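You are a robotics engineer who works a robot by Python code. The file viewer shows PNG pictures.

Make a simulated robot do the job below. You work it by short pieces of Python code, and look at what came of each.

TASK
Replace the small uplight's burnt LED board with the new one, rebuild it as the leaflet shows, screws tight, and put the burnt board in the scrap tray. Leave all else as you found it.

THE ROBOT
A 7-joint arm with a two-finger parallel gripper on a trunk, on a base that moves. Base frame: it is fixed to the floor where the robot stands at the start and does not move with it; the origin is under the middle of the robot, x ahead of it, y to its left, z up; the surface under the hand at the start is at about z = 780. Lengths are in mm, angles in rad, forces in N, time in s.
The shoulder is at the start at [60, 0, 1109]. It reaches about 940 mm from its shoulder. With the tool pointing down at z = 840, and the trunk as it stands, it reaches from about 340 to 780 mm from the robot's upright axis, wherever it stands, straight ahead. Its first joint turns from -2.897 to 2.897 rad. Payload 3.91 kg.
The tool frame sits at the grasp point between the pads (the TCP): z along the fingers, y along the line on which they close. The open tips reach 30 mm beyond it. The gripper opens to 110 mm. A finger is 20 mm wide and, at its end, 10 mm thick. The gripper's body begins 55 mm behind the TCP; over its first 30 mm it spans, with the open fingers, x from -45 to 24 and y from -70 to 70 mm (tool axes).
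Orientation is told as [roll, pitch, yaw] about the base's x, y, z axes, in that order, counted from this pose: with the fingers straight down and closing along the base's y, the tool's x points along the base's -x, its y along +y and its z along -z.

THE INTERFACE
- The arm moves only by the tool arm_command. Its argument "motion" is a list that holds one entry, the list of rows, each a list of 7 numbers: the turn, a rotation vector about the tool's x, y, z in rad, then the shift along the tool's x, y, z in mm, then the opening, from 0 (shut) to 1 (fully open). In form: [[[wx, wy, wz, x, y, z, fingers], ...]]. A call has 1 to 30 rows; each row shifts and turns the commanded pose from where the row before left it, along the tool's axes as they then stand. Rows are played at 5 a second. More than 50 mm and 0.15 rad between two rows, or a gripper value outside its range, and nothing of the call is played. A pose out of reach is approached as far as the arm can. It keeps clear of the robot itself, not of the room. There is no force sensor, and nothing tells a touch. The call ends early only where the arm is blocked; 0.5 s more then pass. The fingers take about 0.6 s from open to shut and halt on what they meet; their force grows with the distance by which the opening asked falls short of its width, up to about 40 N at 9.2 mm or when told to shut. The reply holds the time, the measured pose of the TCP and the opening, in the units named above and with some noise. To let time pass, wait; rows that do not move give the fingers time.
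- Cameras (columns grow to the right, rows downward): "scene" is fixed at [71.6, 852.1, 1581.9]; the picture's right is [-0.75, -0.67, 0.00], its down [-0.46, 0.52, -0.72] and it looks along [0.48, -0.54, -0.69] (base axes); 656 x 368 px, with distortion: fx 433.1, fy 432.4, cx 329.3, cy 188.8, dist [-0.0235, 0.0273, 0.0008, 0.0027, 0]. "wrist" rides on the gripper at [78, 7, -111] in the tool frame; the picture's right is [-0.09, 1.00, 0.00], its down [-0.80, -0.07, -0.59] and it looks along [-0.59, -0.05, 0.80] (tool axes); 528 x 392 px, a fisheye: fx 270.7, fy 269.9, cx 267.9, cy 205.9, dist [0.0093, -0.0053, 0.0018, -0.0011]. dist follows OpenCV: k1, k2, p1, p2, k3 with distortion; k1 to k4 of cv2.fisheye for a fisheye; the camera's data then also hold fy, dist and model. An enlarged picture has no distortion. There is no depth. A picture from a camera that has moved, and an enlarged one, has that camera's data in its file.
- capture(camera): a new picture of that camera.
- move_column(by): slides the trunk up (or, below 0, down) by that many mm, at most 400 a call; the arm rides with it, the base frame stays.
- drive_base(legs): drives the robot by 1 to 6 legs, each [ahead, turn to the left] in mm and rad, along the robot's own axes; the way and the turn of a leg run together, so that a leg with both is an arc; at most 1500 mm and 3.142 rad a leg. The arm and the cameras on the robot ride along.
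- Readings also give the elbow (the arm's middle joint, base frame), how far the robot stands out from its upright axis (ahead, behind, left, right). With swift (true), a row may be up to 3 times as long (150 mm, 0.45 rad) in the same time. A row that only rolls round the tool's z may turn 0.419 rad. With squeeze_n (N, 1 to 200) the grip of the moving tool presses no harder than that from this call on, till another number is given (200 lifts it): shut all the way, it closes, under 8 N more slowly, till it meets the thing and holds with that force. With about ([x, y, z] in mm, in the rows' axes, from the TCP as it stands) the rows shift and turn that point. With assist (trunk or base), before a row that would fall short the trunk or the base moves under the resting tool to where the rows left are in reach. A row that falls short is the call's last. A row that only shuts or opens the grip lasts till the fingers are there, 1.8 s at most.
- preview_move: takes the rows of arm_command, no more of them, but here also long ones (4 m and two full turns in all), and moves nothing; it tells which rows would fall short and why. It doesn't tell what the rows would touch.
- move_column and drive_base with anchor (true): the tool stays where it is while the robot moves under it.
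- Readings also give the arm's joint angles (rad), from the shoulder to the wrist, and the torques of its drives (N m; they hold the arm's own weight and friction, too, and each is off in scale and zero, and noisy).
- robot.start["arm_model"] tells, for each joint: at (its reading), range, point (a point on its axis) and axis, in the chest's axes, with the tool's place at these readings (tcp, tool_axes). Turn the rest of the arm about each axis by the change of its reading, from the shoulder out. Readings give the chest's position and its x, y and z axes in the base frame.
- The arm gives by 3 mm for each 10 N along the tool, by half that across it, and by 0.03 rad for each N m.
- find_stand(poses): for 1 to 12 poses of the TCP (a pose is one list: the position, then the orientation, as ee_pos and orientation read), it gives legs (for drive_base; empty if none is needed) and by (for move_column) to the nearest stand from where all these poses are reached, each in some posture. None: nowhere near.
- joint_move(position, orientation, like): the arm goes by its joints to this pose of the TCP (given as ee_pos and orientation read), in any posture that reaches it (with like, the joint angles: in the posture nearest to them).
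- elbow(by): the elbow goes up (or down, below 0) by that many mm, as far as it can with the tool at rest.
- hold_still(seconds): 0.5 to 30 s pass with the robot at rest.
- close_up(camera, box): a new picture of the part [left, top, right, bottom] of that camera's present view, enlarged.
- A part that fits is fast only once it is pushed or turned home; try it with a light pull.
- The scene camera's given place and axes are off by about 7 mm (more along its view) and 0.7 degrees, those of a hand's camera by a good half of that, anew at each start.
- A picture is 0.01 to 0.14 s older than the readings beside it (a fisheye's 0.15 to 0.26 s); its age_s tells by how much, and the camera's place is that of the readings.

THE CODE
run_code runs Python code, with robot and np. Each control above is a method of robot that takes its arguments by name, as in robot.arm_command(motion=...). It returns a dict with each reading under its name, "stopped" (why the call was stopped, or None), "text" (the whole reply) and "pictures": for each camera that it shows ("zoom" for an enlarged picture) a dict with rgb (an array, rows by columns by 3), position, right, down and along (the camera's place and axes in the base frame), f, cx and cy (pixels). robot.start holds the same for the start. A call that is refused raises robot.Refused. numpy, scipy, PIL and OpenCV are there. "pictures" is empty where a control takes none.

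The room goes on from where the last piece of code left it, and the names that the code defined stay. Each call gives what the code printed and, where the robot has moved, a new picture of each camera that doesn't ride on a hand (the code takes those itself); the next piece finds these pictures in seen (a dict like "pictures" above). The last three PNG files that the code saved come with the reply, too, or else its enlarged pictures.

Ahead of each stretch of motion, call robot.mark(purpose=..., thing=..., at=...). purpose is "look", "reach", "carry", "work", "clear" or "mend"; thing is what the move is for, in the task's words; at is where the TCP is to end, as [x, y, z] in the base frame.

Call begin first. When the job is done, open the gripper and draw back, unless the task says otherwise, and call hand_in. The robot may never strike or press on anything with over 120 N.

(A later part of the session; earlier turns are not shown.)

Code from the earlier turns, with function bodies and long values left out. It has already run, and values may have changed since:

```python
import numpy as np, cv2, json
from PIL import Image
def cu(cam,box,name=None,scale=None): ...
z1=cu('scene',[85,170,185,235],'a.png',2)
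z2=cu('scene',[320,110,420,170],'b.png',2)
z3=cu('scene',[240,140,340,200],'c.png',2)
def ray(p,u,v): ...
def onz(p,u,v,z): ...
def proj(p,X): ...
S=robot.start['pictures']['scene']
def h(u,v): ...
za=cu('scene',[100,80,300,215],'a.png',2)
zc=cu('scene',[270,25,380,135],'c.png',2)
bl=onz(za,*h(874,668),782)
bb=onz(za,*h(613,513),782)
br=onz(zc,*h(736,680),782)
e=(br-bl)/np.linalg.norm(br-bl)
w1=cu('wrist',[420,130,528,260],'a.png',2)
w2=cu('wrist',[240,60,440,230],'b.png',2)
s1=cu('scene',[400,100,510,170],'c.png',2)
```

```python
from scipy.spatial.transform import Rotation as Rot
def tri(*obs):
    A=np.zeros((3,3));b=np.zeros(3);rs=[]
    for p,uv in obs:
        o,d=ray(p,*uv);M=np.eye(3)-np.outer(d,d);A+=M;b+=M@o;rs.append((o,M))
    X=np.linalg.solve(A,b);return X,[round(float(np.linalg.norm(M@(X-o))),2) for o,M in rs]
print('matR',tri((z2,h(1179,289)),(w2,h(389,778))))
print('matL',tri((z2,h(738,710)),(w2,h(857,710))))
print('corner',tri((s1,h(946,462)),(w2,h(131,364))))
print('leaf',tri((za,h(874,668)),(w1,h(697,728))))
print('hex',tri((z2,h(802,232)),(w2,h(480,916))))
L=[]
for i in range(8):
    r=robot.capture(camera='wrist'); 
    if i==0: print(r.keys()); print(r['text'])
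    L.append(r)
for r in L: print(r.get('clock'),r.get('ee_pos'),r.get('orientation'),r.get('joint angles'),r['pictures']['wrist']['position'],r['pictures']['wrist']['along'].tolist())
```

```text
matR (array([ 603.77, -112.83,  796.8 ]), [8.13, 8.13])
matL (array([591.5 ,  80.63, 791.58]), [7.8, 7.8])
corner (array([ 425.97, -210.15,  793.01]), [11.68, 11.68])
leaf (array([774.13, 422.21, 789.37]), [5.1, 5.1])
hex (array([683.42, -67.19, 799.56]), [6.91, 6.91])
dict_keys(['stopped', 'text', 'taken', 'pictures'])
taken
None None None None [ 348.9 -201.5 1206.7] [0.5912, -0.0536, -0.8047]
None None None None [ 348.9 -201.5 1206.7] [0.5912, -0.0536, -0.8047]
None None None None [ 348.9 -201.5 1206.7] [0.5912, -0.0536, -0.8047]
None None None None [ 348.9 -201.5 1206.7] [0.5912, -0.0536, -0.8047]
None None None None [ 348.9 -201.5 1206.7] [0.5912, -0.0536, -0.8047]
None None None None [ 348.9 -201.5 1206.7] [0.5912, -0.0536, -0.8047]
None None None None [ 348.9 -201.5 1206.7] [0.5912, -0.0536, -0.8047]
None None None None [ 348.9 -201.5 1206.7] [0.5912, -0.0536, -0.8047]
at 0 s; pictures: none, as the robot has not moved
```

```python
AM=robot.start['arm_model']
q_at=np.array(AM['at']);AX=np.array(AM['axis']);AX/=np.linalg.norm(AX,axis=1)[:,None];PT=np.array(AM['point']);RNG=np.array(AM['range'])
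T0R=np.array(AM['tool_axes']).T;T0p=np.array(AM['tcp'])
R0=np.diag([-1.,1,-1])
def Rz(a): return Rot.from_rotvec([0,0,a]).as_matrix()
def RV(v): return Rot.from_rotvec(np.array(v,float)).as_matrix()
def ori2R(o): return Rot.from_euler('xyz',o).as_matrix()@R0
def R2ori(R): return Rot.from_matrix(R@R0.T).as_euler('xyz')
def fk(q,base=(0,0,0,1109.4),full=False):
    R=Rz(base[2]);p=np.array([base[0],base[1],base[3]],float);axs=[];pts=[]
    for i in range(7):
        axs.append(R@AX[i]);pts.append(R@PT[i]+p)
        Ri=RV(AX[i]*(q[i]-q_at[i]));p=p+R@(PT[i]-Ri@PT[i]);R=R@Ri
    P=R@T0p+p;RR=R@T0R
    if full: return P,RR,np.array(axs),np.array(pts)
    return P,RR
def ikstep(q,P,R,base,it=30,ns=0.0):
    q=q.copy()
    for k in range(it):
        p,r,a,t=fk(q,base,True)
        e=np.r_[(P-p)/300,Rot.from_matrix(R@r.T).as_rotvec()]
        J=np.vstack([np.cross(a,p-t).T/300,a.T])
        mid=RNG.mean(1);hw=(RNG[:,1]-RNG[:,0])/2;u=(q-mid)/hw
        W=np.diag(1/(1+0.3*u**8/(1.02-np.minimum(u**2,1))))
        Ji=W@J.T@np.linalg.inv(J@W@J.T+1e-4*np.eye(6))
        dq=Ji@e
        if k<3 and ns: dq+=(np.eye(7)-Ji@J)@(-ns*u**3)
        m=np.abs(dq).max()
        if m>.3:dq*=.3/m
        q=np.clip(q+dq,RNG[:,0],RNG[:,1])
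        if np.linalg.norm(e)<1e-4 and k>=3:break
    return q,np.linalg.norm(e)
def interp(P0,R0_,P1,R1,n):
    w=Rot.from_matrix(R1@R0_.T).as_rotvec()
    return [(P0+(P1-P0)*s,RV(w*s)@R0_) for s in np.arange(1,n+1)/n]
def simpath(q,base,wps,verbose=True):
    P,R=fk(q,base)
    for name,P1,R1 in wps:
        P1=np.array(P1,float);worst=0;mx=0
        for p,r in interp(P,R,P1,R1,15):
            q2,e=ikstep(q,p,r,base,ns=0.03);worst=max(worst,e);mx=max(mx,np.abs(q2-q).max());q=q2
        P,R=P1,R1
        if verbose: print(f'{name:10s}',q,'err %.3f step %.2f'%(worst,mx),'elbow',fk(q,base,True)[3][3].round(),'wrist',fk(q,base,True)[3][5].round())
    return q
def Rzy(z,y):
    z=np.array(z,float);z/=np.linalg.norm(z);y=np.array(y,float);y=y-z*(y@z);y/=np.linalg.norm(y);return np.array([np.cross(y,z),y,z]).T
def Rdown(yaw): return Rz(yaw)@R0
print(fk(q_at),AM['tool_axes'])
for base in [(170,400,0.08,1109),(170,330,0.08,1109),(150,330,0.08,1109)]:
  for side,(pl,az) in dict(right=((425,-50),-0.6),left=((355,780),0.6)).items():
    print(base,side)
    sdaz=np.pi/2+0.09
    Rp=RV(np.array([np.cos(sdaz),np.sin(sdaz),0])*-0.3)@Rdown(sdaz)
    yv=np.array([-np.sin(az),np.cos(az),0])
    simpath(q_at,base,[('pre',(900,570,950),Rp),('pick',(962,570,810),Rp),('up',(850,600,1050),Rp),('mid',(600,(570+pl[1])/2,1050),Rdown((az+sdaz)/2)),('place',(*pl,810),Rdown(az)),
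       ('horiz',(*pl,795),RV(yv*-np.pi/2)@Rdown(az)),('lift',(pl[0]+40,pl[1],1000),RV(yv*-np.pi/4)@Rdown(az)),('screw',(620,300,1100),Rdown(0))])
```

```text
(array([ 426.4, -207.7, 1094.2]), array([[-1., -0.,  0.],
       [-0.,  1., -0.],
       [-0., -0., -1.]])) [[-1.0, -0.0001, -0.0001], [-0.0001, 1.0, -0.0001], [0.0001, -0.0001, -1.0]]
(170, 400, 0.08, 1109) right
pre        [-0.02  0.92  0.27  1.28 -0.4   0.7  -1.15] err 0.000 step 0.10 elbow [ 551.  448. 1311.] wrist [ 840.  564. 1146.]
pick       [-0.05  1.33  0.27  0.83 -0.43  0.72 -1.22] err 0.000 step 0.05 elbow [ 603.  464. 1163.] wrist [ 902.  564. 1006.]
up         [-0.05  0.69  0.31  1.4  -0.38  0.81 -1.09] err 0.000 step 0.07 elbow [ 497.  452. 1378.] wrist [ 790.  594. 1246.]
mid        [ 0.49  0.22  0.04  2.12 -0.01  0.8  -0.89] err 0.000 step 0.09 elbow [ 340.  358. 1472.] wrist [ 600.  260. 1255.]
place      [ 1.11  0.9  -0.17  1.84  0.32  0.43 -0.83] err 0.000 step 0.06 elbow [ 388.  127. 1317.] wrist [ 425.  -50. 1015.]
horiz      [ 2.68  2.01  0.95  1.99 -1.58 -0.4  -0.65] err 0.000 step 0.34 elbow [-39. 205. 926.] wrist [256.  66. 795.]
lift       [ 2.13  0.66  0.95  2.22 -0.05 -0.12 -0.74] err 0.000 step 0.24 elbow [ 142.  170. 1397.] wrist [ 345.   32. 1145.]
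screw      [ 1.07  0.22  0.82  2.03 -0.2   0.96 -0.07] err 0.000 step 0.10 elbow [ 313.  329. 1474.] wrist [ 620.  300. 1305.]
(170, 400, 0.08, 1109) left
pre        [-0.02  0.92  0.27  1.28 -0.4   0.7  -1.15] err 0.000 step 0.10 elbow [ 551.  448. 1311.] wrist [ 840.  564. 1146.]
pick       [-0.05  1.33  0.27  0.83 -0.43  0.72 -1.22] err 0.000 step 0.05 elbow [ 603.  464. 1163.] wrist [ 902.  564. 1006.]
up         [-0.05  0.69  0.31  1.4  -0.38  0.81 -1.09] err 0.000 step 0.07 elbow [ 497.  452. 1378.] wrist [ 790.  594. 1246.]
mid        [-0.3   0.37  0.3   1.92 -0.14  0.87 -0.38] err 0.000 step 0.05 elbow [ 383.  478. 1451.] wrist [ 600.  675. 1255.]
place      [-1.14  0.78  0.03  2.18 -0.12  0.18  0.76] err 0.000 step 0.09 elbow [ 330.  682. 1352.] wrist [ 355.  780. 1015.]
horiz      [-2.42  1.65 -0.54  2.17  1.54 -0.92  0.59] err 0.000 step 0.17 elbow [ -59.  647. 1047.] wrist [186. 664. 795.]
lift       [-2.24  0.5  -1.01  2.51  0.71 -0.25  0.15] err 0.000 step 0.11 elbow [ 119.  572. 1434.] wrist [ 275.  698. 1145.]
screw      [-1.94 -0.26 -2.16  2.03 -0.26  0.98 -0.01] err 0.228 step 0.31 elbow [ 310.  312. 1471.] wrist [ 620.  300. 1305.]
(170, 330, 0.08, 1109) right
pre        [-0.14  0.98  0.27  1.16 -0.43  0.77 -1.05] err 0.000 step 0.13 elbow [ 555.  418. 1292.] wrist [ 840.  564. 1146.]
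pick       [-0.17  1.42  0.27  0.63 -0.43  0.83 -1.16] err 0.000 step 0.06 elbow [ 597.  438. 1128.] wrist [ 902.  564. 1006.]
up         [-0.19  0.76  0.29  1.27 -0.4   0.88 -0.99] err 0.000 step 0.10 elbow [ 505.  421. 1359.] wrist [ 790.  594. 1246.]
mid        [ 0.31  0.18  0.04  2.18 -0.01  0.78 -0.72] err 0.000 step 0.10 elbow [ 331.  312. 1476.] wrist [ 600.  260. 1255.]
place      [ 1.07  0.82 -0.13  2.06  0.34  0.28 -0.81] err 0.000 step 0.06 elbow [ 391.   78. 1341.] wrist [ 425.  -50. 1015.]
horiz      [ 2.37  1.68  0.59  2.15 -1.31 -1.01 -0.73] err 0.000 step 0.18 elbow [   0.   39. 1036.] wrist [256.  66. 795.]
lift       [ 2.1   0.51  0.93  2.43 -0.27 -0.26 -0.41] err 0.000 step 0.11 elbow [ 167.  137. 1430.] wrist [ 345.   32. 1145.]
screw      [ 1.2   0.29  1.18  2.07 -0.32  0.98  0.23] err 0.000 step 0.11 elbow [ 314.  240. 1469.] wrist [ 620.  300. 1305.]
(170, 330, 0.08, 1109) left
pre        [-0.14  0.98  0.27  1.16 -0.43  0.77 -1.05] err 0.000 step 0.13 elbow [ 555.  418. 1292.] wrist [ 840.  564. 1146.]
pick       [-0.17  1.42  0.27  0.63 -0.43  0.83 -1.16] err 0.000 step 0.06 elbow [ 597.  438. 1128.] wrist [ 902.  564. 1006.]
up         [-0.19  0.76  0.29  1.27 -0.4   0.88 -0.99] err 0.000 step 0.10 elbow [ 505.  421. 1359.] wrist [ 790.  594. 1246.]
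mid        [-0.45  0.47  0.28  1.76 -0.15  0.94 -0.26] err 0.000 step 0.05 elbow [ 400.  446. 1432.] wrist [ 600.  675. 1255.]
place      [-1.18  0.85  0.05  1.95 -0.11  0.34  0.8 ] err 0.000 step 0.08 elbow [ 324.  630. 1332.] wrist [ 355.  780. 1015.]
horiz      [-2.81  2.06 -0.98  2.01 -0.69  0.23  3.  ] err 0.079 step 1.33 elbow [-78. 446. 912.] wrist [173. 668. 801.]
lift       [-2.36  0.86 -1.24  2.3  -1.19 -0.18  2.2 ] err 0.040 step 0.18 elbow [  28.  553. 1349.] wrist [ 275.  698. 1145.]
screw      [-1.91 -0.31 -1.91  2.07 -0.35  0.99  0.26] err 0.000 step 0.34 elbow [ 315.  231. 1467.] wrist [ 620.  300. 1305.]
(150, 330, 0.08, 1109) right
pre        [-0.14  1.03  0.27  1.04 -0.42  0.83 -1.09] err 0.000 step 0.15 elbow [ 544.  420. 1272.] wrist [ 840.  564. 1146.]
pick       [-0.24  1.72  0.33  0.03 -0.4   1.15 -1.32] err 0.009 step 0.34 elbow [ 557.  463. 1017.] wrist [893. 566. 988.]
up         [-0.21  2.06 -0.04  0.03 -0.03  2.01 -1.35] err 2.016 step 0.68 elbow [515. 423. 897.] wrist [823. 516. 755.]
mid        [ 0.51  2.06 -0.    0.03  0.01  2.01 -0.96] err 1.977 step 0.12 elbow [499. 203. 897.] wrist [792.  69. 755.]
place      [-2.86  2.06  1.56  0.03  1.15  2.01  3.  ] err 4.954 step 2.03 elbow [-126.  364.  930.] wrist [-425.  450.  766.]
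horiz      [-2.86  2.06  1.06  0.03  0.41  2.01  3.  ] err 4.915 step 1.94 elbow [-117.  367.  914.] wrist [-422.  451.  761.]
lift       [-2.86  1.7   0.69  0.03  0.03  2.01  3.  ] err 4.651 step 1.90 elbow [-160.  385. 1030.] wrist [-501.  470. 1002.]
screw      [-2.86  0.78  1.54  0.03  0.89  2.01  3.  ] err 4.540 step 1.95 elbow [ -61.  351. 1377.] wrist [-299.  425. 1626.]
(150, 330, 0.08, 1109) left
pre        [-0.14  1.03  0.27  1.04 -0.42  0.83 -1.09] err 0.000 step 0.15 elbow [ 544.  420. 1272.] wrist [ 840.  564. 1146.]
pick       [-0.24  1.72  0.33  0.03 -0.4   1.15 -1.32] err 0.009 step 0.34 elbow [ 557.  463. 1017.] wrist [893. 566. 988.]
up         [-0.21  2.06 -0.04  0.03 -0.03  2.01 -1.35] err 2.016 step 0.68 elbow [515. 423. 897.] wrist [823. 516. 755.]
mid        [-0.69  2.06  0.03  0.03  0.03  2.01 -0.36] err 1.983 step 0.11 elbow [436. 558. 897.] wrist [667. 782. 755.]
place      [ 2.86  2.06 -1.34  0.03 -1.27  2.01 -3.  ] err 4.138 step 2.60 elbow [-113.  253.  923.] wrist [-397.  119.  763.]
horiz      [ 2.86  2.06 -1.02  0.03 -0.71  2.01 -3.  ] err 5.165 step 1.66 elbow [-107.  250.  913.] wrist [-395.  119.  760.]
lift       [ 2.86  0.42 -1.27  0.03 -1.2   1.54 -3.  ] err 5.101 step 1.64 elbow [  44.  311. 1452.] wrist [ -74.  241. 1776.]
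screw      [ 2.86  2.06 -0.72  0.03  0.2   2.01 -2.44] err 4.461 step 1.75 elbow [-100.  245.  906.] wrist [-393.  117.  758.]
at 0 s; pictures: none, as the robot has not moved
```

```python
for base in [(175,410,0.08,1109)]:
  for (pl,az) in [((420,-120),-0.2),((420,-120),0.08),((415,-60),-0.2)]:
    print(base,pl,az)
    sdaz=np.pi/2+0.09
    Rp=RV(np.array([np.cos(sdaz),np.sin(sdaz),0])*-0.28)@Rdown(sdaz-np.pi)
    yv=np.array([-np.sin(az),np.cos(az),0])
    simpath(q_at,base,[('pre',(900,570,950),Rp),('pick',(962,570,815),Rp),('up',(850,600,1000),Rp),('mid',(520,400,1050),Rdown(-2.3)),('place',(*pl,815),Rdown(az-np.pi)),
       ('horiz',(*pl,795),RV(yv*-np.pi/2)@Rdown(az-np.pi)),('lift',(pl[0]+40,pl[1]+60,1000),RV(yv*-np.pi/4)@Rdown(az-np.pi)),('screw',(620,300,1100),Rdown(-3.0))])
zb=robot.close_up(camera='scene',box=[480,200,600,290])['pictures']['zoom']
Image.fromarray(zb['rgb']).save('a.png')
print(robot.find_stand(poses=[[962,570,815,*R2ori(Rp)],[681,-18,815,0,0,0],[620,300,1100,0,0,0]])['text'])
```

```text
(175, 410, 0.08, 1109) (420, -120) -0.2
pre        [-0.36  0.92 -0.35  1.29  0.36  0.7   1.5 ] err 0.000 step 0.14 elbow [ 533.  542. 1311.] wrist [ 843.  565. 1147.]
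pick       [-0.28  1.32 -0.35  0.87  0.42  0.73  1.52] err 0.000 step 0.04 elbow [ 592.  535. 1169.] wrist [ 905.  565. 1012.]
up         [-0.52  0.77 -0.45  1.47  0.38  0.71  1.53] err 0.000 step 0.07 elbow [ 482.  564. 1359.] wrist [ 793.  595. 1197.]
mid        [-0.89 -0.07 -0.99  2.45 -0.09  0.73  2.34] err 0.000 step 0.13 elbow [ 258.  392. 1490.] wrist [ 520.  400. 1255.]
place      [ 0.83  1.16 -0.75  1.56  0.99  0.84  1.44] err 0.000 step 0.25 elbow [ 479.  151. 1237.] wrist [ 420. -120. 1020.]
horiz      [1.75 1.42 0.08 1.5  1.67 1.47 0.21] err 0.000 step 0.14 elbow [ 202.   35. 1128.] wrist [219. -79. 795.]
lift       [ 1.39  0.54 -0.09  2.01  1.35  0.79  0.85] err 0.000 step 0.10 elbow [ 290.  193. 1415.] wrist [ 318.  -31. 1145.]
screw      [ 0.26  0.16 -0.12  2.04  0.02  0.95  2.69] err 0.000 step 0.19 elbow [ 328.  393. 1479.] wrist [ 620.  300. 1305.]
(175, 410, 0.08, 1109) (420, -120) 0.08
pre        [-0.36  0.92 -0.35  1.29  0.36  0.7   1.5 ] err 0.000 step 0.14 elbow [ 533.  542. 1311.] wrist [ 843.  565. 1147.]
pick       [-0.28  1.32 -0.35  0.87  0.42  0.73  1.52] err 0.000 step 0.04 elbow [ 592.  535. 1169.] wrist [ 905.  565. 1012.]
up         [-0.52  0.77 -0.45  1.47  0.38  0.71  1.53] err 0.000 step 0.07 elbow [ 482.  564. 1359.] wrist [ 793.  595. 1197.]
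mid        [-0.89 -0.07 -0.99  2.45 -0.09  0.73  2.34] err 0.000 step 0.13 elbow [ 258.  392. 1490.] wrist [ 520.  400. 1255.]
place      [ 0.86  1.14 -0.71  1.56  0.94  0.82  1.19] err 0.000 step 0.27 elbow [ 472.  147. 1243.] wrist [ 420. -120. 1020.]
horiz      [1.74 1.49 0.09 1.26 1.38 1.55 0.4 ] err 0.000 step 0.10 elbow [ 202.   34. 1103.] wrist [ 216. -136.  795.]
lift       [ 1.4   0.61 -0.12  1.87  1.12  0.98  0.83] err 0.000 step 0.08 elbow [ 293.  172. 1398.] wrist [ 315.  -71. 1145.]
screw      [ 0.26  0.16 -0.12  2.04  0.02  0.95  2.69] err 0.000 step 0.18 elbow [ 328.  393. 1479.] wrist [ 620.  300. 1305.]
(175, 410, 0.08, 1109) (415, -60) -0.2
pre        [-0.36  0.92 -0.35  1.29  0.36  0.7   1.5 ] err 0.000 step 0.14 elbow [ 533.  542. 1311.] wrist [ 843.  565. 1147.]
pick       [-0.28  1.32 -0.35  0.87  0.42  0.73  1.52] err 0.000 step 0.04 elbow [ 592.  535. 1169.] wrist [ 905.  565. 1012.]
up         [-0.52  0.77 -0.45  1.47  0.38  0.71  1.53] err 0.000 step 0.07 elbow [ 482.  564. 1359.] wrist [ 793.  595. 1197.]
mid        [-0.89 -0.07 -0.99  2.45 -0.09  0.73  2.34] err 0.000 step 0.13 elbow [ 258.  392. 1490.] wrist [ 520.  400. 1255.]
place      [ 0.77  1.06 -0.71  1.79  1.04  0.72  1.35] err 0.000 step 0.23 elbow [ 486.  177. 1271.] wrist [ 415.  -60. 1020.]
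horiz      [1.75 1.38 0.05 1.71 1.68 1.51 0.04] err 0.000 step 0.17 elbow [ 201.   36. 1142.] wrist [214. -19. 795.]
lift       [ 1.39  0.44 -0.07  2.21  1.45  0.74  0.71] err 0.000 step 0.12 elbow [ 282.  224. 1436.] wrist [ 313.   29. 1145.]
screw      [ 0.36  0.15 -0.01  2.04  0.    0.95  2.71] err 0.000 step 0.21 elbow [ 327.  388. 1479.] wrist [ 620.  300. 1305.]
legs: [[0.0, 0.895], [480.2, 0.0], [0.0, -0.895]]
by: 0.0
at 0 s; pictures: scene, a.png
```

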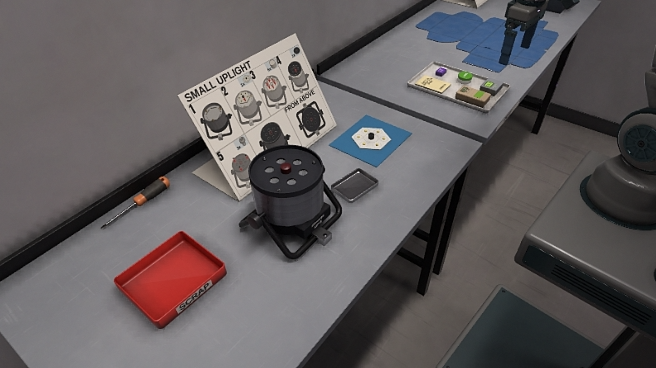

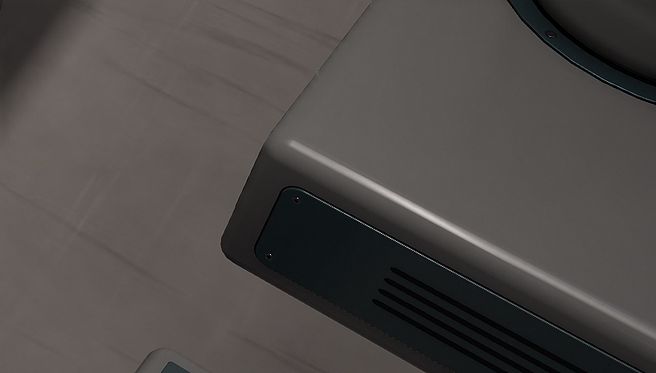

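```python
t=onz(zb,272,135,950);print(t,[onz(zb,222,250,z) for z in (850,870,890)])
POSE={}  # name -> (P,R) tool reading
def tool_from_pic(p):
    M=np.array([p['right'],p['down'],p['along']]).T
    U,_,Vt=np.linalg.svd(M);return np.array(p['position'],float),U@Vt
POSE['start']=(np.array(robot.start['ee_pos']),ori2R(robot.start['orientation']))
cp,cR=tool_from_pic(w1)
MNT_p=POSE['start'][1].T@(cp-POSE['start'][0]);MNT_R=POSE['start'][1].T@cR
print(MNT_p,MNT_R.round(4).tolist())
print(fk(robot.start['joint angles']))
g0s=cu('scene',[490,0,600,70],'a.png',2)
g0w=cu('wrist',[90,140,300,380],'b.png',2)
g0w2=cu('wrist',[260,140,470,380],'c.png',2)
```

```text
[150.71 199.98 950.  ] [array([150.02, 186.75, 850.  ]), array([147.87, 204.93, 870.  ]), array([145.73, 223.11, 890.  ])]
[  77.39    7.08 -112.5 ] [[-0.091, -0.8014, -0.5912], [0.9959, -0.0731, -0.0542], [0.0003, -0.5937, 0.8047]]
(array([ 425.78, -207.63, 1093.73]), array([[-1., -0., -0.],
       [-0.,  1.,  0.],
       [ 0.,  0., -1.]]))
at 0 s; pictures: a.png, b.png, c.png
```

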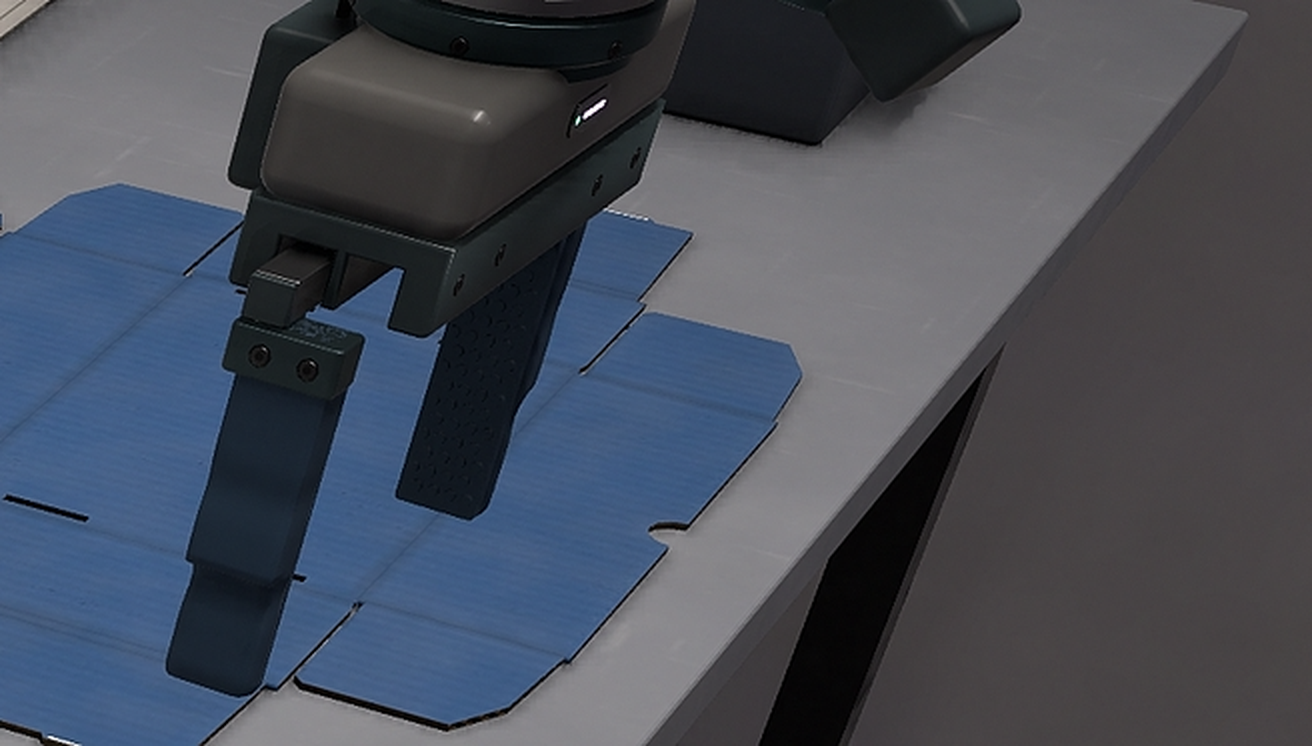

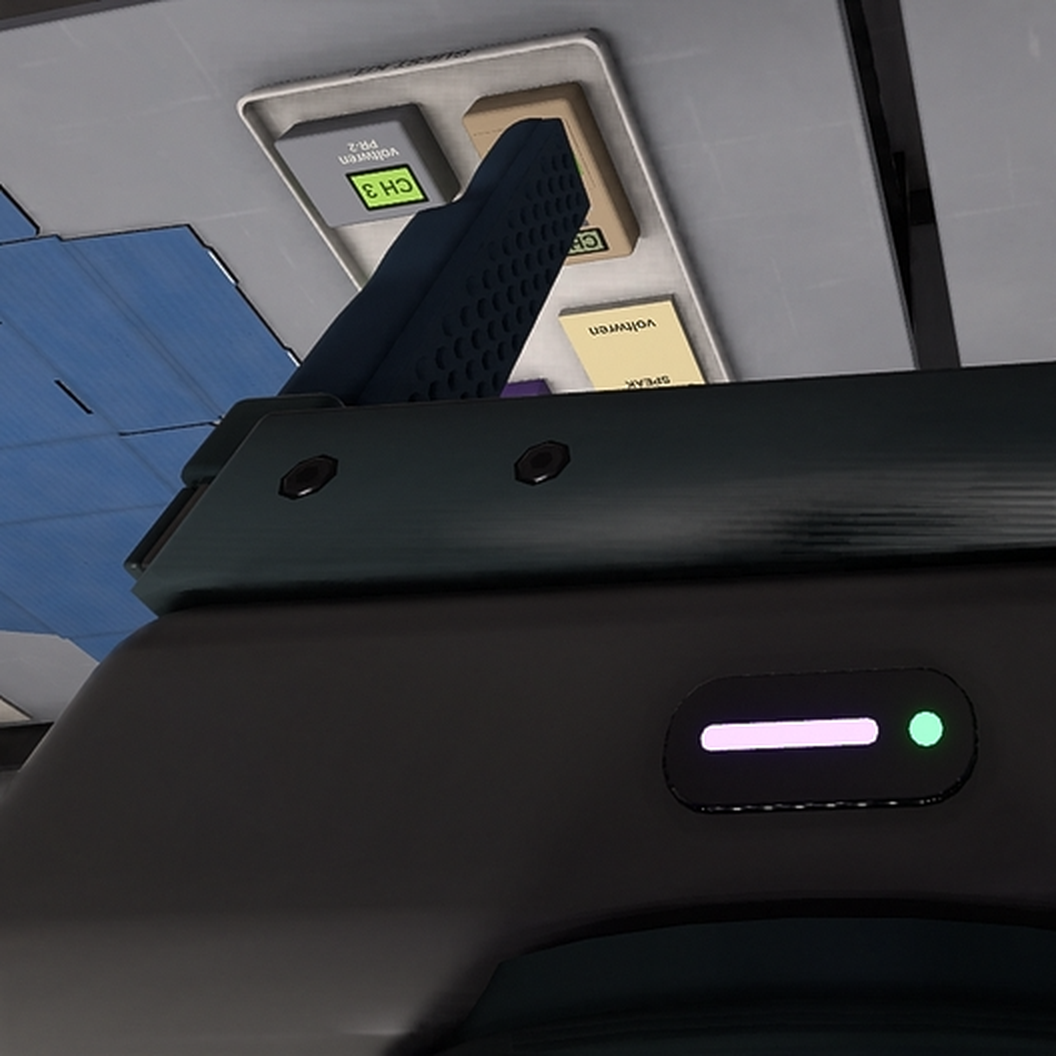

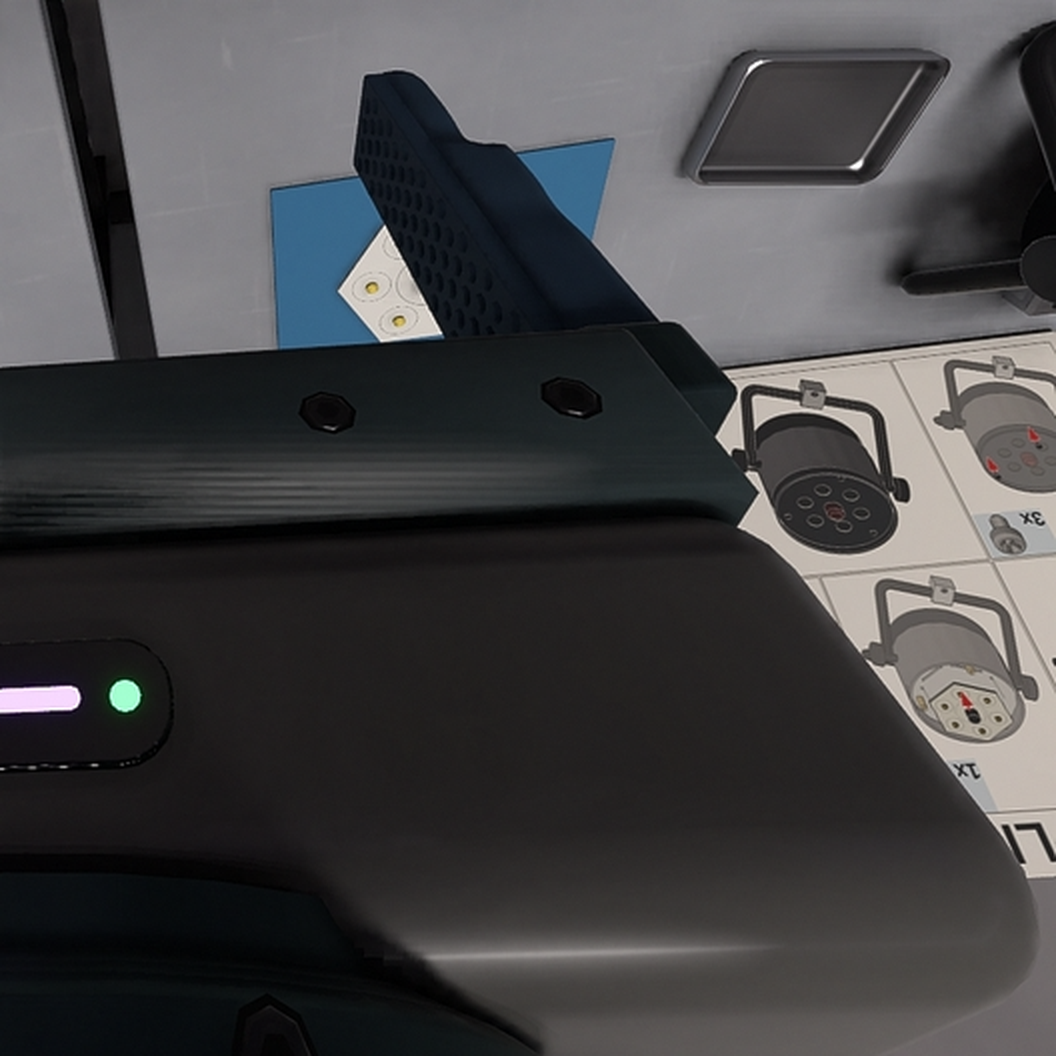

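```python
from scipy.optimize import least_squares
def endpose(legs):
    x=y=th=0
    for a,t in legs:
        if abs(t)<1e-6: x+=a*np.cos(th);y+=a*np.sin(th)
        else: r=a/t;x+=r*(np.sin(th+t)-np.sin(th));y+=r*(np.cos(th)-np.cos(th+t));th+=t
    return np.array([x,y,th])
mk=lambda v:[[40,v[0]],[v[1],0],[40,0.08-v[0]]]
s=least_squares(lambda v:endpose(mk(v))[:2]-[175,410],[1.2,350]);legs=[[float(a),float(b)] for a,b in mk(s.x)];print(legs)
robot.mark(purpose='reach',thing='screwdriver',at=[617,237,1094])
r=robot.drive_base(legs=legs);print(r['text'])
LAST=r
w=robot.capture(camera='wrist')['pictures']['wrist'];Image.fromarray(w['rgb']).resize((1056,784),Image.LANCZOS).save('a.png')
```

```text
[[40.0, 1.264292514770678], [382.2462876902507, 0.0], [40.0, -1.184292514770678]]
clock: 8.5
ee_pos: [614.1, 235.0, 1095.3]
orientation: [0.001, 0.0, 0.075]
opening: 109.9
joint angles: [0.419, 0.208, -0.11, 1.99, 0.028, 0.946, -0.543]
joint torques: [-0.58, -13.19, -0.32, -6.1, -0.15, 0.01, 0.11]
elbow: [340.8, 370.2, 1473.6]
trunk travel left (down, up): [-554.0, 56.0]
robot x, y, heading: [175.2, 410.2, 0.074]
stands out: [484.0, 258.0, 258.0, 278.0]
chest position: [173.2, 409.6, 1108.8]
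chest axes: [[0.9973, 0.0741, -0.0001], [-0.0741, 0.9973, -0.0001], [0.0001, 0.0001, 1.0]]
at 9 s; pictures: scene, a.png
```

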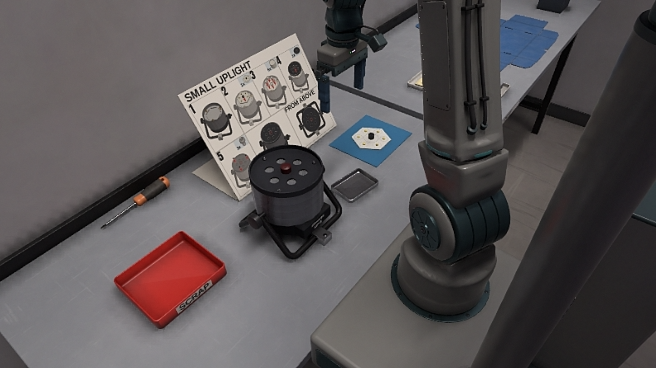

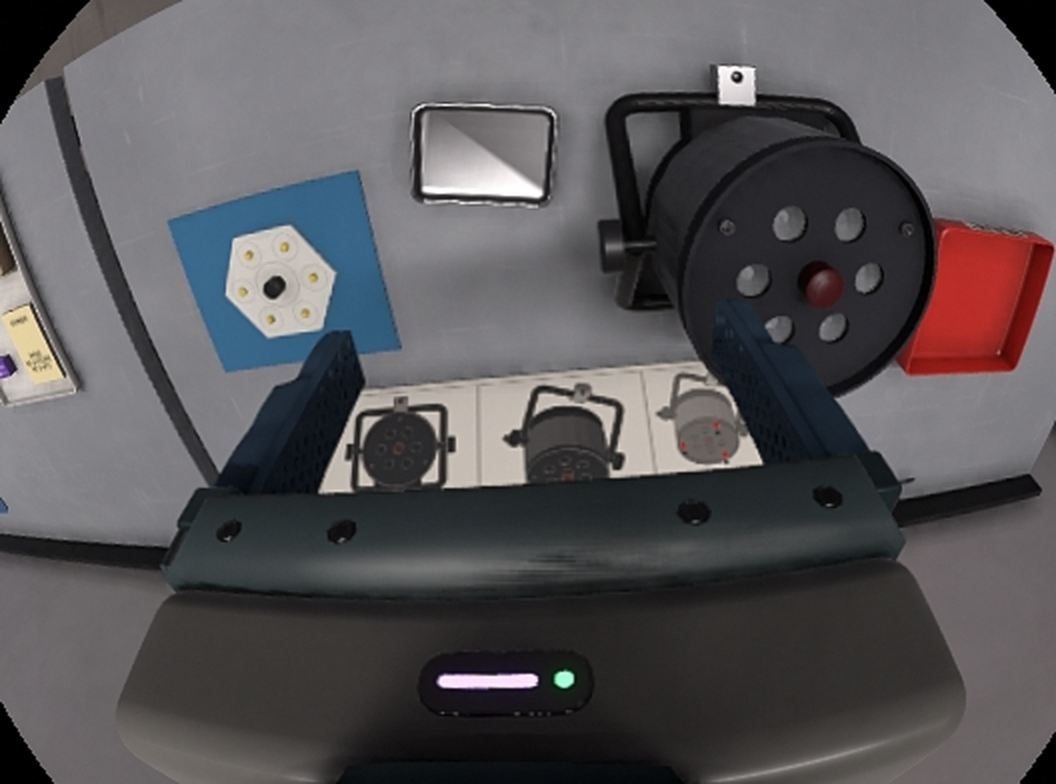

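```python
POSE['p1']=(np.array(r['ee_pos']),ori2R(r['orientation']));RD={'start':robot.start,'p1':r}
cp,cR=tool_from_pic(w);print(POSE['p1'][1].T@(cp-POSE['p1'][0]),(POSE['p1'][1].T@cR).round(4).tolist())
p1a=cu('wrist',[80,80,205,195],'a.png',2)
p1b=cu('wrist',[335,60,475,200],'b.png',2)
p1s=cu('scene',[290,10,410,120],'c.png',2)
```

```text
[  79.31    5.67 -110.39] [[-0.0882, -0.8012, -0.5919], [0.9961, -0.0713, -0.052], [-0.0006, -0.5942, 0.8043]]
at 9 s; pictures: a.png, b.png, c.png
```

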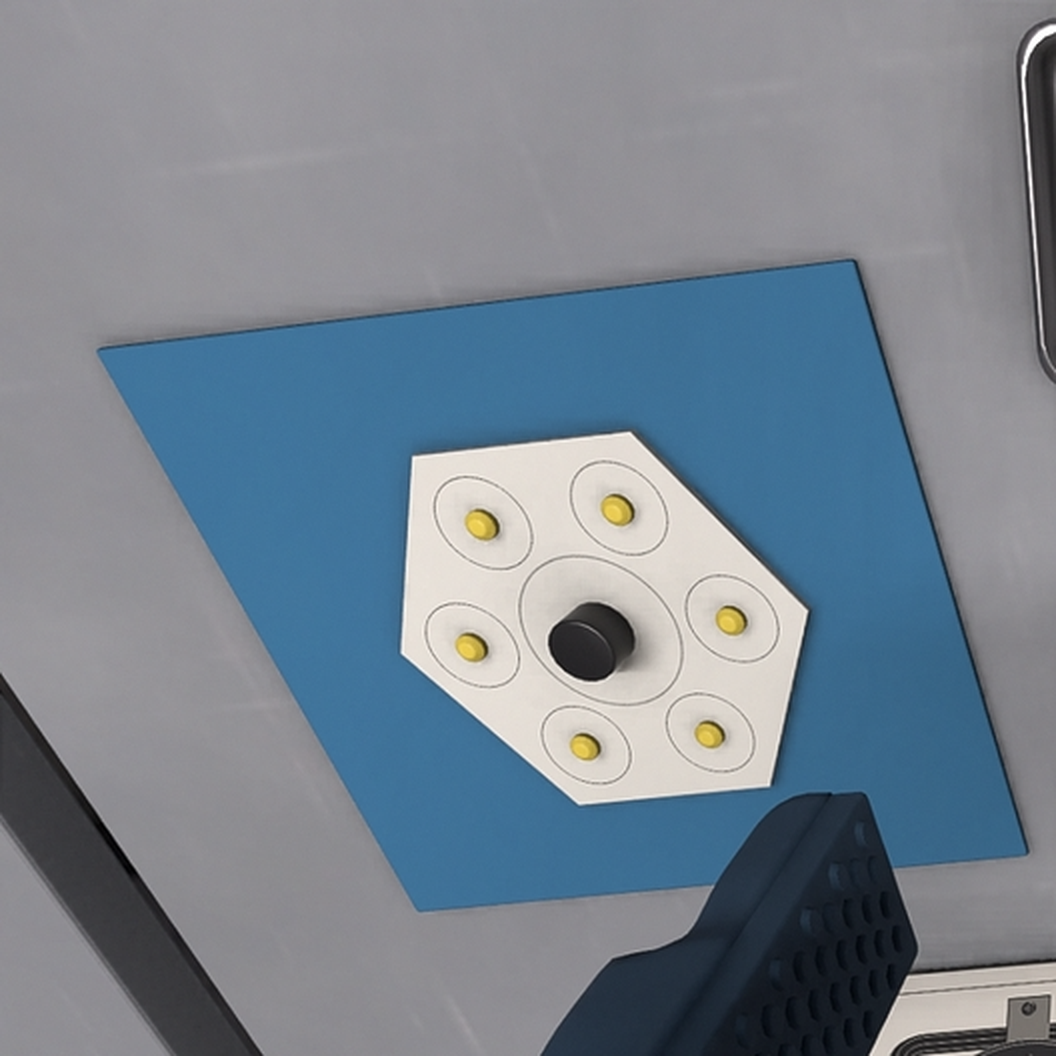

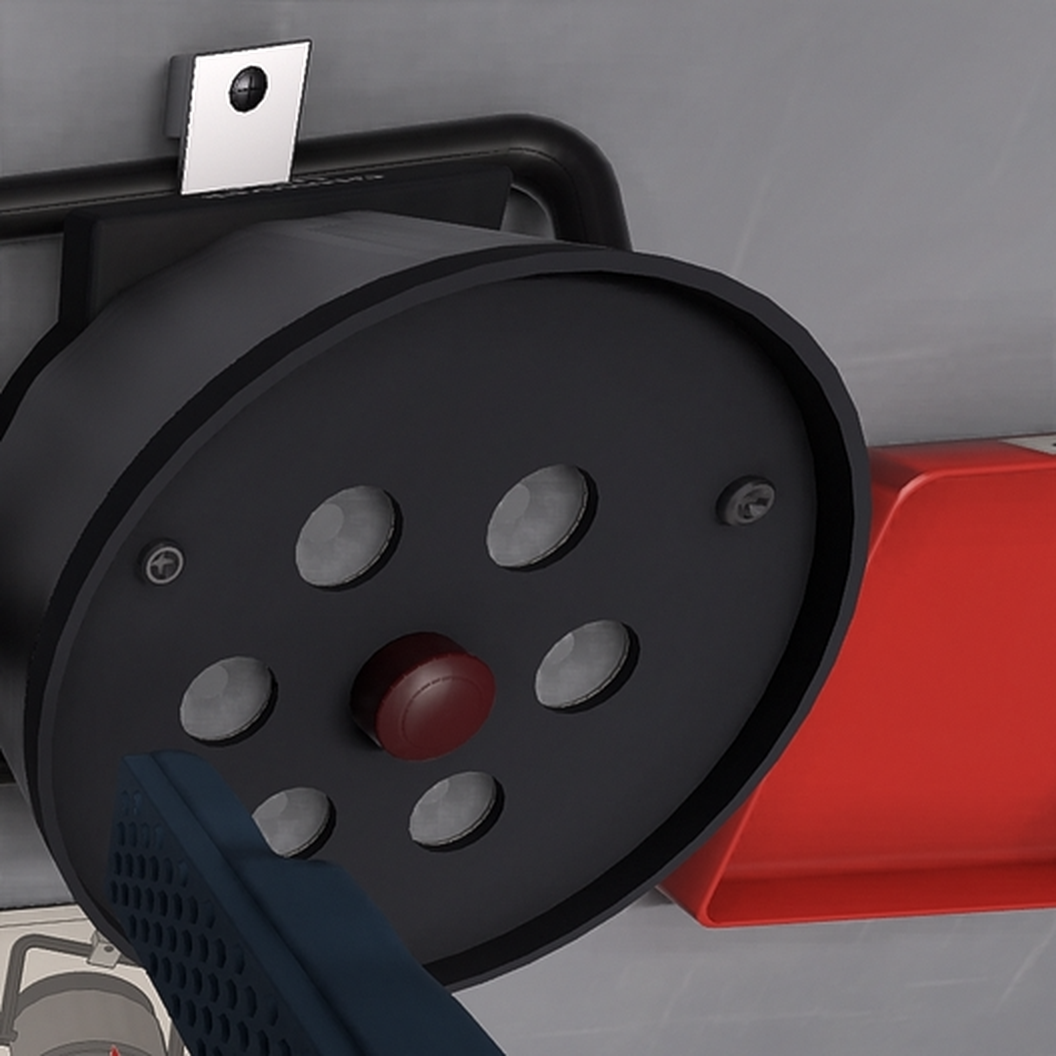

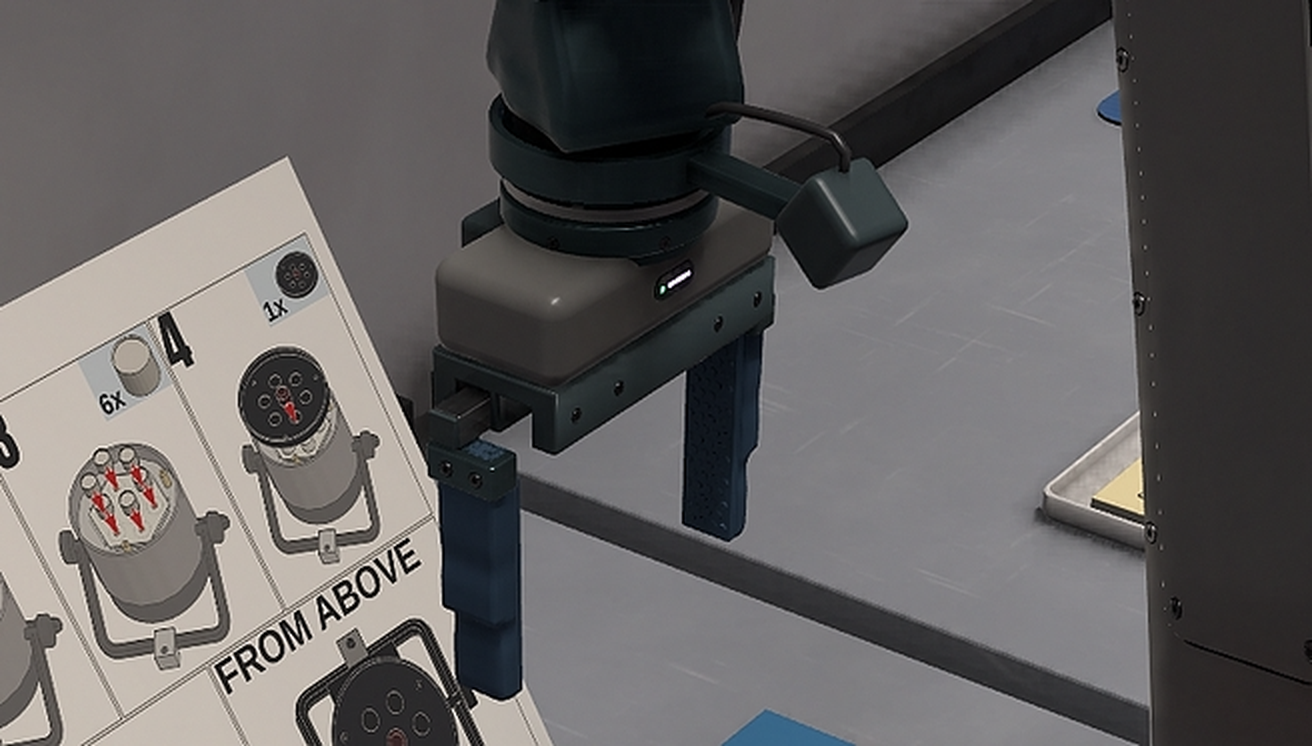

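```python
OBS=[]  # (pic meta, cam, posename, feature, (u,v), sigma px)
PICPOSE={'start':tool_from_pic(w1),'p1':tool_from_pic(w)}
def ob(p,cam,pose,d,sig=0.7,hh=True):
    m={k:v for k,v in p.items() if k!='rgb'}
    for k,uv in d.items(): OBS.append((m,cam,pose,k,h(*uv) if hh else uv,sig))
ob(g0s,'s','start',{'T_a+':(460,285),'T_b+':(500,255),'T_b-':(597,185),'T_a-':(636,158),'T_led':(578,120),'T_f-':(259,355),'T_f+':(308,370)})
ob(g0s,'s','start',{'T_p--':(396,495)},1.5)
ob(p1s,'s','p1',{'T_a+':(576,413),'T_b+':(619,387),'T_b-':(718,324),'T_a-':(757,299),'T_led':(662,289),'T_f-':(447,469),'T_f+':(476,480)})
ob(p1s,'s','p1',{'T_p--':(682,527)},1.5)
ob(g0w,'w','start',{'T_a-':(308,476),'T_b-':(542,462),'T_led':(925,728)},1)
ob(g0w,'w','start',{'T_p+-':(558,119),'T_p--':(590,203)},1.5)
ob(g0w2,'w','start',{'T_b+':(328,412),'T_a+':(571,397),'T_led':(125,695)},1)
ob(g0w2,'w','start',{'T_p++':(364,75),'T_p-+':(353,163)},1.5)
ob(z2,'s',None,dict(m1=(610,58),m2=(1180,288),m3=(738,709),m4=(144,436),h1=(563,216),h2=(802,232),h3=(917,366),h4=(784,488),h5=(530,470),h6=(425,331)))
ob(p1a,'w','p1',dict(m2=(97,349),m3=(854,261),m4=(1027,853),m1=(419,911),h1=(580,805),h2=(401,653),h3=(413,456),h4=(631,432),h5=(808,609),h6=(770,786)))
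ob(w2,'w','start',dict(m2=(389,778),m3=(857,710),h2=(480,916)))
ob(z3,'s',None,dict(sR=(953,270),sL=(528,616)),1)
ob(p1b,'w','p1',dict(sR=(164,565),sL=(753,498)),1)
ob(za,'s',None,dict(leaf=(874,668)),1.5);ob(w1,'w','start',dict(leaf=(697,728)),1.5)
ob(s1,'s',None,dict(corner=(946,462)),2);ob(w2,'w','start',dict(corner=(131,364)),2)
SP,SR=tool_from_pic(S)
N_p=np.array([78,7,-111.]);N_R=Rot.from_matrix([MNT_R,POSE['p1'][1].T@cR]).mean().as_matrix()
WP={}
def toolpt(k,t):
    if k[2] in 'ab': return np.array([t[0],(t[1] if k[2]=='a' else t[2])*(1 if k[3]=='+' else -1),t[3]])
    if k=='T_led': return t[4:7]
    if k[2]=='f': return np.array([t[7]*(1 if k[3]=='+' else -1),t[8],t[9]])
    if k[2]=='p': return np.array([t[10]*(1 if k[3]=='+' else -1),55*(1 if k[4]=='+' else -1),t[11]])
TP0=np.array([24,50,30,-62, 24,8,-92, 5,70,-50, 10,30.])
SAMEZ=[['m1','m2','m3','m4'],['h1','h2','h3','h4','h5','h6']]
def BA(verbose=True,picsig=0.8):
    global CAL
    poses=sorted({o[2] for o in OBS if o[2]});wp=sorted({o[3] for o in OBS if not o[3].startswith('T_')})
    for k in wp:
        if k not in WP: WP[k]=tri(*[(o[0],o[4]) for o in OBS if o[3]==k])[0]
    x0=np.r_[np.zeros(18),TP0,np.zeros(6*len(poses)),np.concatenate([WP[k] for k in wp])]
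    def un(x):
        sp=SP+x[0:3];sR=RV(x[3:6]/1000)@SR
        np_=N_p+x[12:15];nR=RV(x[15:18]/1000)@N_R
        mp=np_+x[6:9];mR=RV(x[9:12]/1000)@nR
        t=x[18:30];ps={n:(POSE[n][0]+x[30+6*i:33+6*i],RV(x[33+6*i:36+6*i]/1000)@POSE[n][1]) for i,n in enumerate(poses)}
        o=30+6*len(poses);W={k:x[o+3*i:o+3*i+3] for i,k in enumerate(wp)}
        return dict(sp=sp,sR=sR,np=np_,nR=nR,mp=mp,mR=mR,t=t,ps=ps,W=W)
    def res(x,det=False):
        c=un(x);out=[]
        for m,cam,pn,k,uv,sg in OBS:
            X=c['ps'][pn][0]+c['ps'][pn][1]@toolpt(k,c['t']) if k.startswith('T_') else c['W'][k]
            if cam=='s': v=(X-c['sp'])@c['sR']
            else: P,R=c['ps'][pn];v=(X-P-R@c['mp'])@(R@c['mR'])
            out+=[(m['f']*v[0]/v[2]+m['cx']-uv[0])/sg,(m['f']*v[1]/v[2]+m['cy']-uv[1])/sg]
        if det: return np.array(out).reshape(-1,2)
        out+=list(x[0:3]/7)+list(x[3:6]/12)+list(x[6:9]/4)+list(x[9:12]/7)+list(x[12:15]/0.35)+list(x[15:18]/2)
        out+=[(c['t'][10]-10)/0.5,(c['t'][11]-30)/0.5]
        for i,n in enumerate(poses):
            out+=list(x[30+6*i:33+6*i]/1.0)+list(x[33+6*i:36+6*i]/1.2)
            if n in PICPOSE:
                P,R=c['ps'][n];out+=list((P+R@c['np']-PICPOSE[n][0])/picsig)+list(Rot.from_matrix(R@c['nR']@PICPOSE[n][1].T).as_rotvec()*1000/picsig)
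        for g in SAMEZ:
            zs=np.array([c['W'][k][2] for k in g if k in c['W']]);out+=list((zs-zs.mean())/0.1)
        return np.array(out)
    s=least_squares(res,x0,loss='soft_l1',f_scale=2);CAL=un(s.x);WP.update(CAL['W'])
    if verbose:
        cov=np.sqrt(np.diag(np.linalg.inv(s.jac.T@s.jac)))
        print('cost',s.cost,'\nscene',s.x[:6],cov[:6],'\nwrist',s.x[6:12],cov[6:12],'\nnom',s.x[12:18],'\ntool',CAL['t'])
        for i,n in enumerate(poses): print(n,s.x[30+6*i:36+6*i])
        o=30+6*len(poses)
        for i,k in enumerate(wp): print(k,WP[k],cov[o+3*i:o+3*i+3])
        for o_,e in zip(OBS,res(s.x,True)):
            if np.abs(e).max()>2.5: print('  bad',o_[1:4],e)
BA()
```

```text
cost 15.060649421923202 
scene [ -1.68   2.71  -6.82   5.14 -12.14  15.79] [2.45 1.98 2.62 1.6  3.12 1.75] 
wrist [-0.09  1.49 -1.56  2.88  0.52  1.66] [0.65 0.39 0.84 1.73 3.34 1.74] 
nom [ 0.04 -0.06 -0.05 -0.04 -0.06 -0.01] 
tool [ 22.89  45.58  25.04 -63.47  24.38   6.45 -87.36   5.61  71.61 -47.97   9.51  29.99]
p1 [-0.81 -1.01 -0.1   0.17 -0.03  0.88]
start [ 0.48  0.2   0.59 -0.29  0.19 -0.91]
corner [ 441.92 -208.15  776.21] [1.55 1.72 2.17]
h1 [755.97 -25.34 782.92] [1.53 1.18 1.35]
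h2 [706.89 -60.11 782.91] [1.38 1.1  1.35]
h3 [652.22 -34.66 782.91] [1.26 1.04 1.35]
h4 [646.94  24.91 782.92] [1.25 0.96 1.35]
h5 [695.8   59.56 782.92] [1.36 0.98 1.35]
h6 [750.47  34.31 782.92] [1.51 1.09 1.35]
leaf [789.38 437.95 780.92] [2.07 1.84 1.95]
m1 [795.08 -92.26 779.29] [1.78 1.47 1.26]
m2 [ 625.37 -107.66  779.29] [1.27 1.1  1.26]
m3 [607.77  91.87 779.3 ] [1.24 0.9  1.26]
m4 [776.73 107.33 779.28] [1.68 1.13 1.26]
sL [600.57 446.28 947.28] [1.11 1.11 1.21]
sR [611.27 332.3  947.12] [1.04 0.93 1.19]
at 9 s; pictures: none, as the robot has not moved
```

```python
def fix(p,cam=None,pose=None):
    """picture with calibrated camera pose"""
    q=dict(p);pp,pR=tool_from_pic(p)
    if np.linalg.norm(pp-SP)<1: P,R=CAL['sp'],CAL['sR']
    else:
        if pose is None:
            tR=pR@CAL['nR'].T;tP=pp-tR@CAL['np']
        else: tP,tR=pose
        P=tP+tR@CAL['mp'];R=tR@CAL['mR']
    q['position']=P;q['right'],q['down'],q['along']=R.T
    return q
def picpose(p):
    pp,pR=tool_from_pic(p);tR=pR@CAL['nR'].T;return pp-tR@CAL['np'],tR
TZ=777.5
f1=fix(z1)
print('tip',[onz(f1,*h(258,672),z) for z in (779,785,792)])
print('front',[onz(f1,*h(665,377),z) for z in (786,790,793)])
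print('butt',[onz(f1,*h(1018,128),z) for z in (790,793,796)])
fa=fix(za)
print('rail foot',onz(fa,*h(130,742),TZ),onz(fa,*h(697,375),TZ))
print('leaf',onz(fa,*h(613,513),TZ+2))
fs=fix(s1);print('edge',onz(fs,*h(946,462),TZ),onz(fs,*h(715,745),TZ),onz(fix(S),300,366,TZ))
print('handle width',np.linalg.norm(ray(f1,*h(870,142))[1]-ray(f1,*h(965,252))[1])*np.linalg.norm(onz(f1,*h(920,200),793)-f1['position']))
print(robot.preview_move(motion=[[[0,0,-1.0,0,100,0,1]]])['text'])
```

```text
tip [array([970.6 , 729.66, 779.  ]), array([963.81, 730.6 , 785.  ]), array([955.89, 731.7 , 792.  ])]
front [array([979.3 , 626.41, 786.  ]), array([974.69, 627.57, 790.  ]), array([971.23, 628.44, 793.  ])]
butt [array([988.58, 528.2 , 790.  ]), array([985.07, 529.45, 793.  ]), array([981.56, 530.7 , 796.  ])]
rail foot [1011.4  699.   777.5] [1043.34  358.32  777.5 ]
leaf [978.23 456.21 779.5 ]
edge [ 441.73 -206.51  777.5 ] [427.26 -56.46 777.5 ] [360.62 636.3  777.5 ]
handle width 32.85269729902249
every row is in reach
at 9 s; pictures: scene
```

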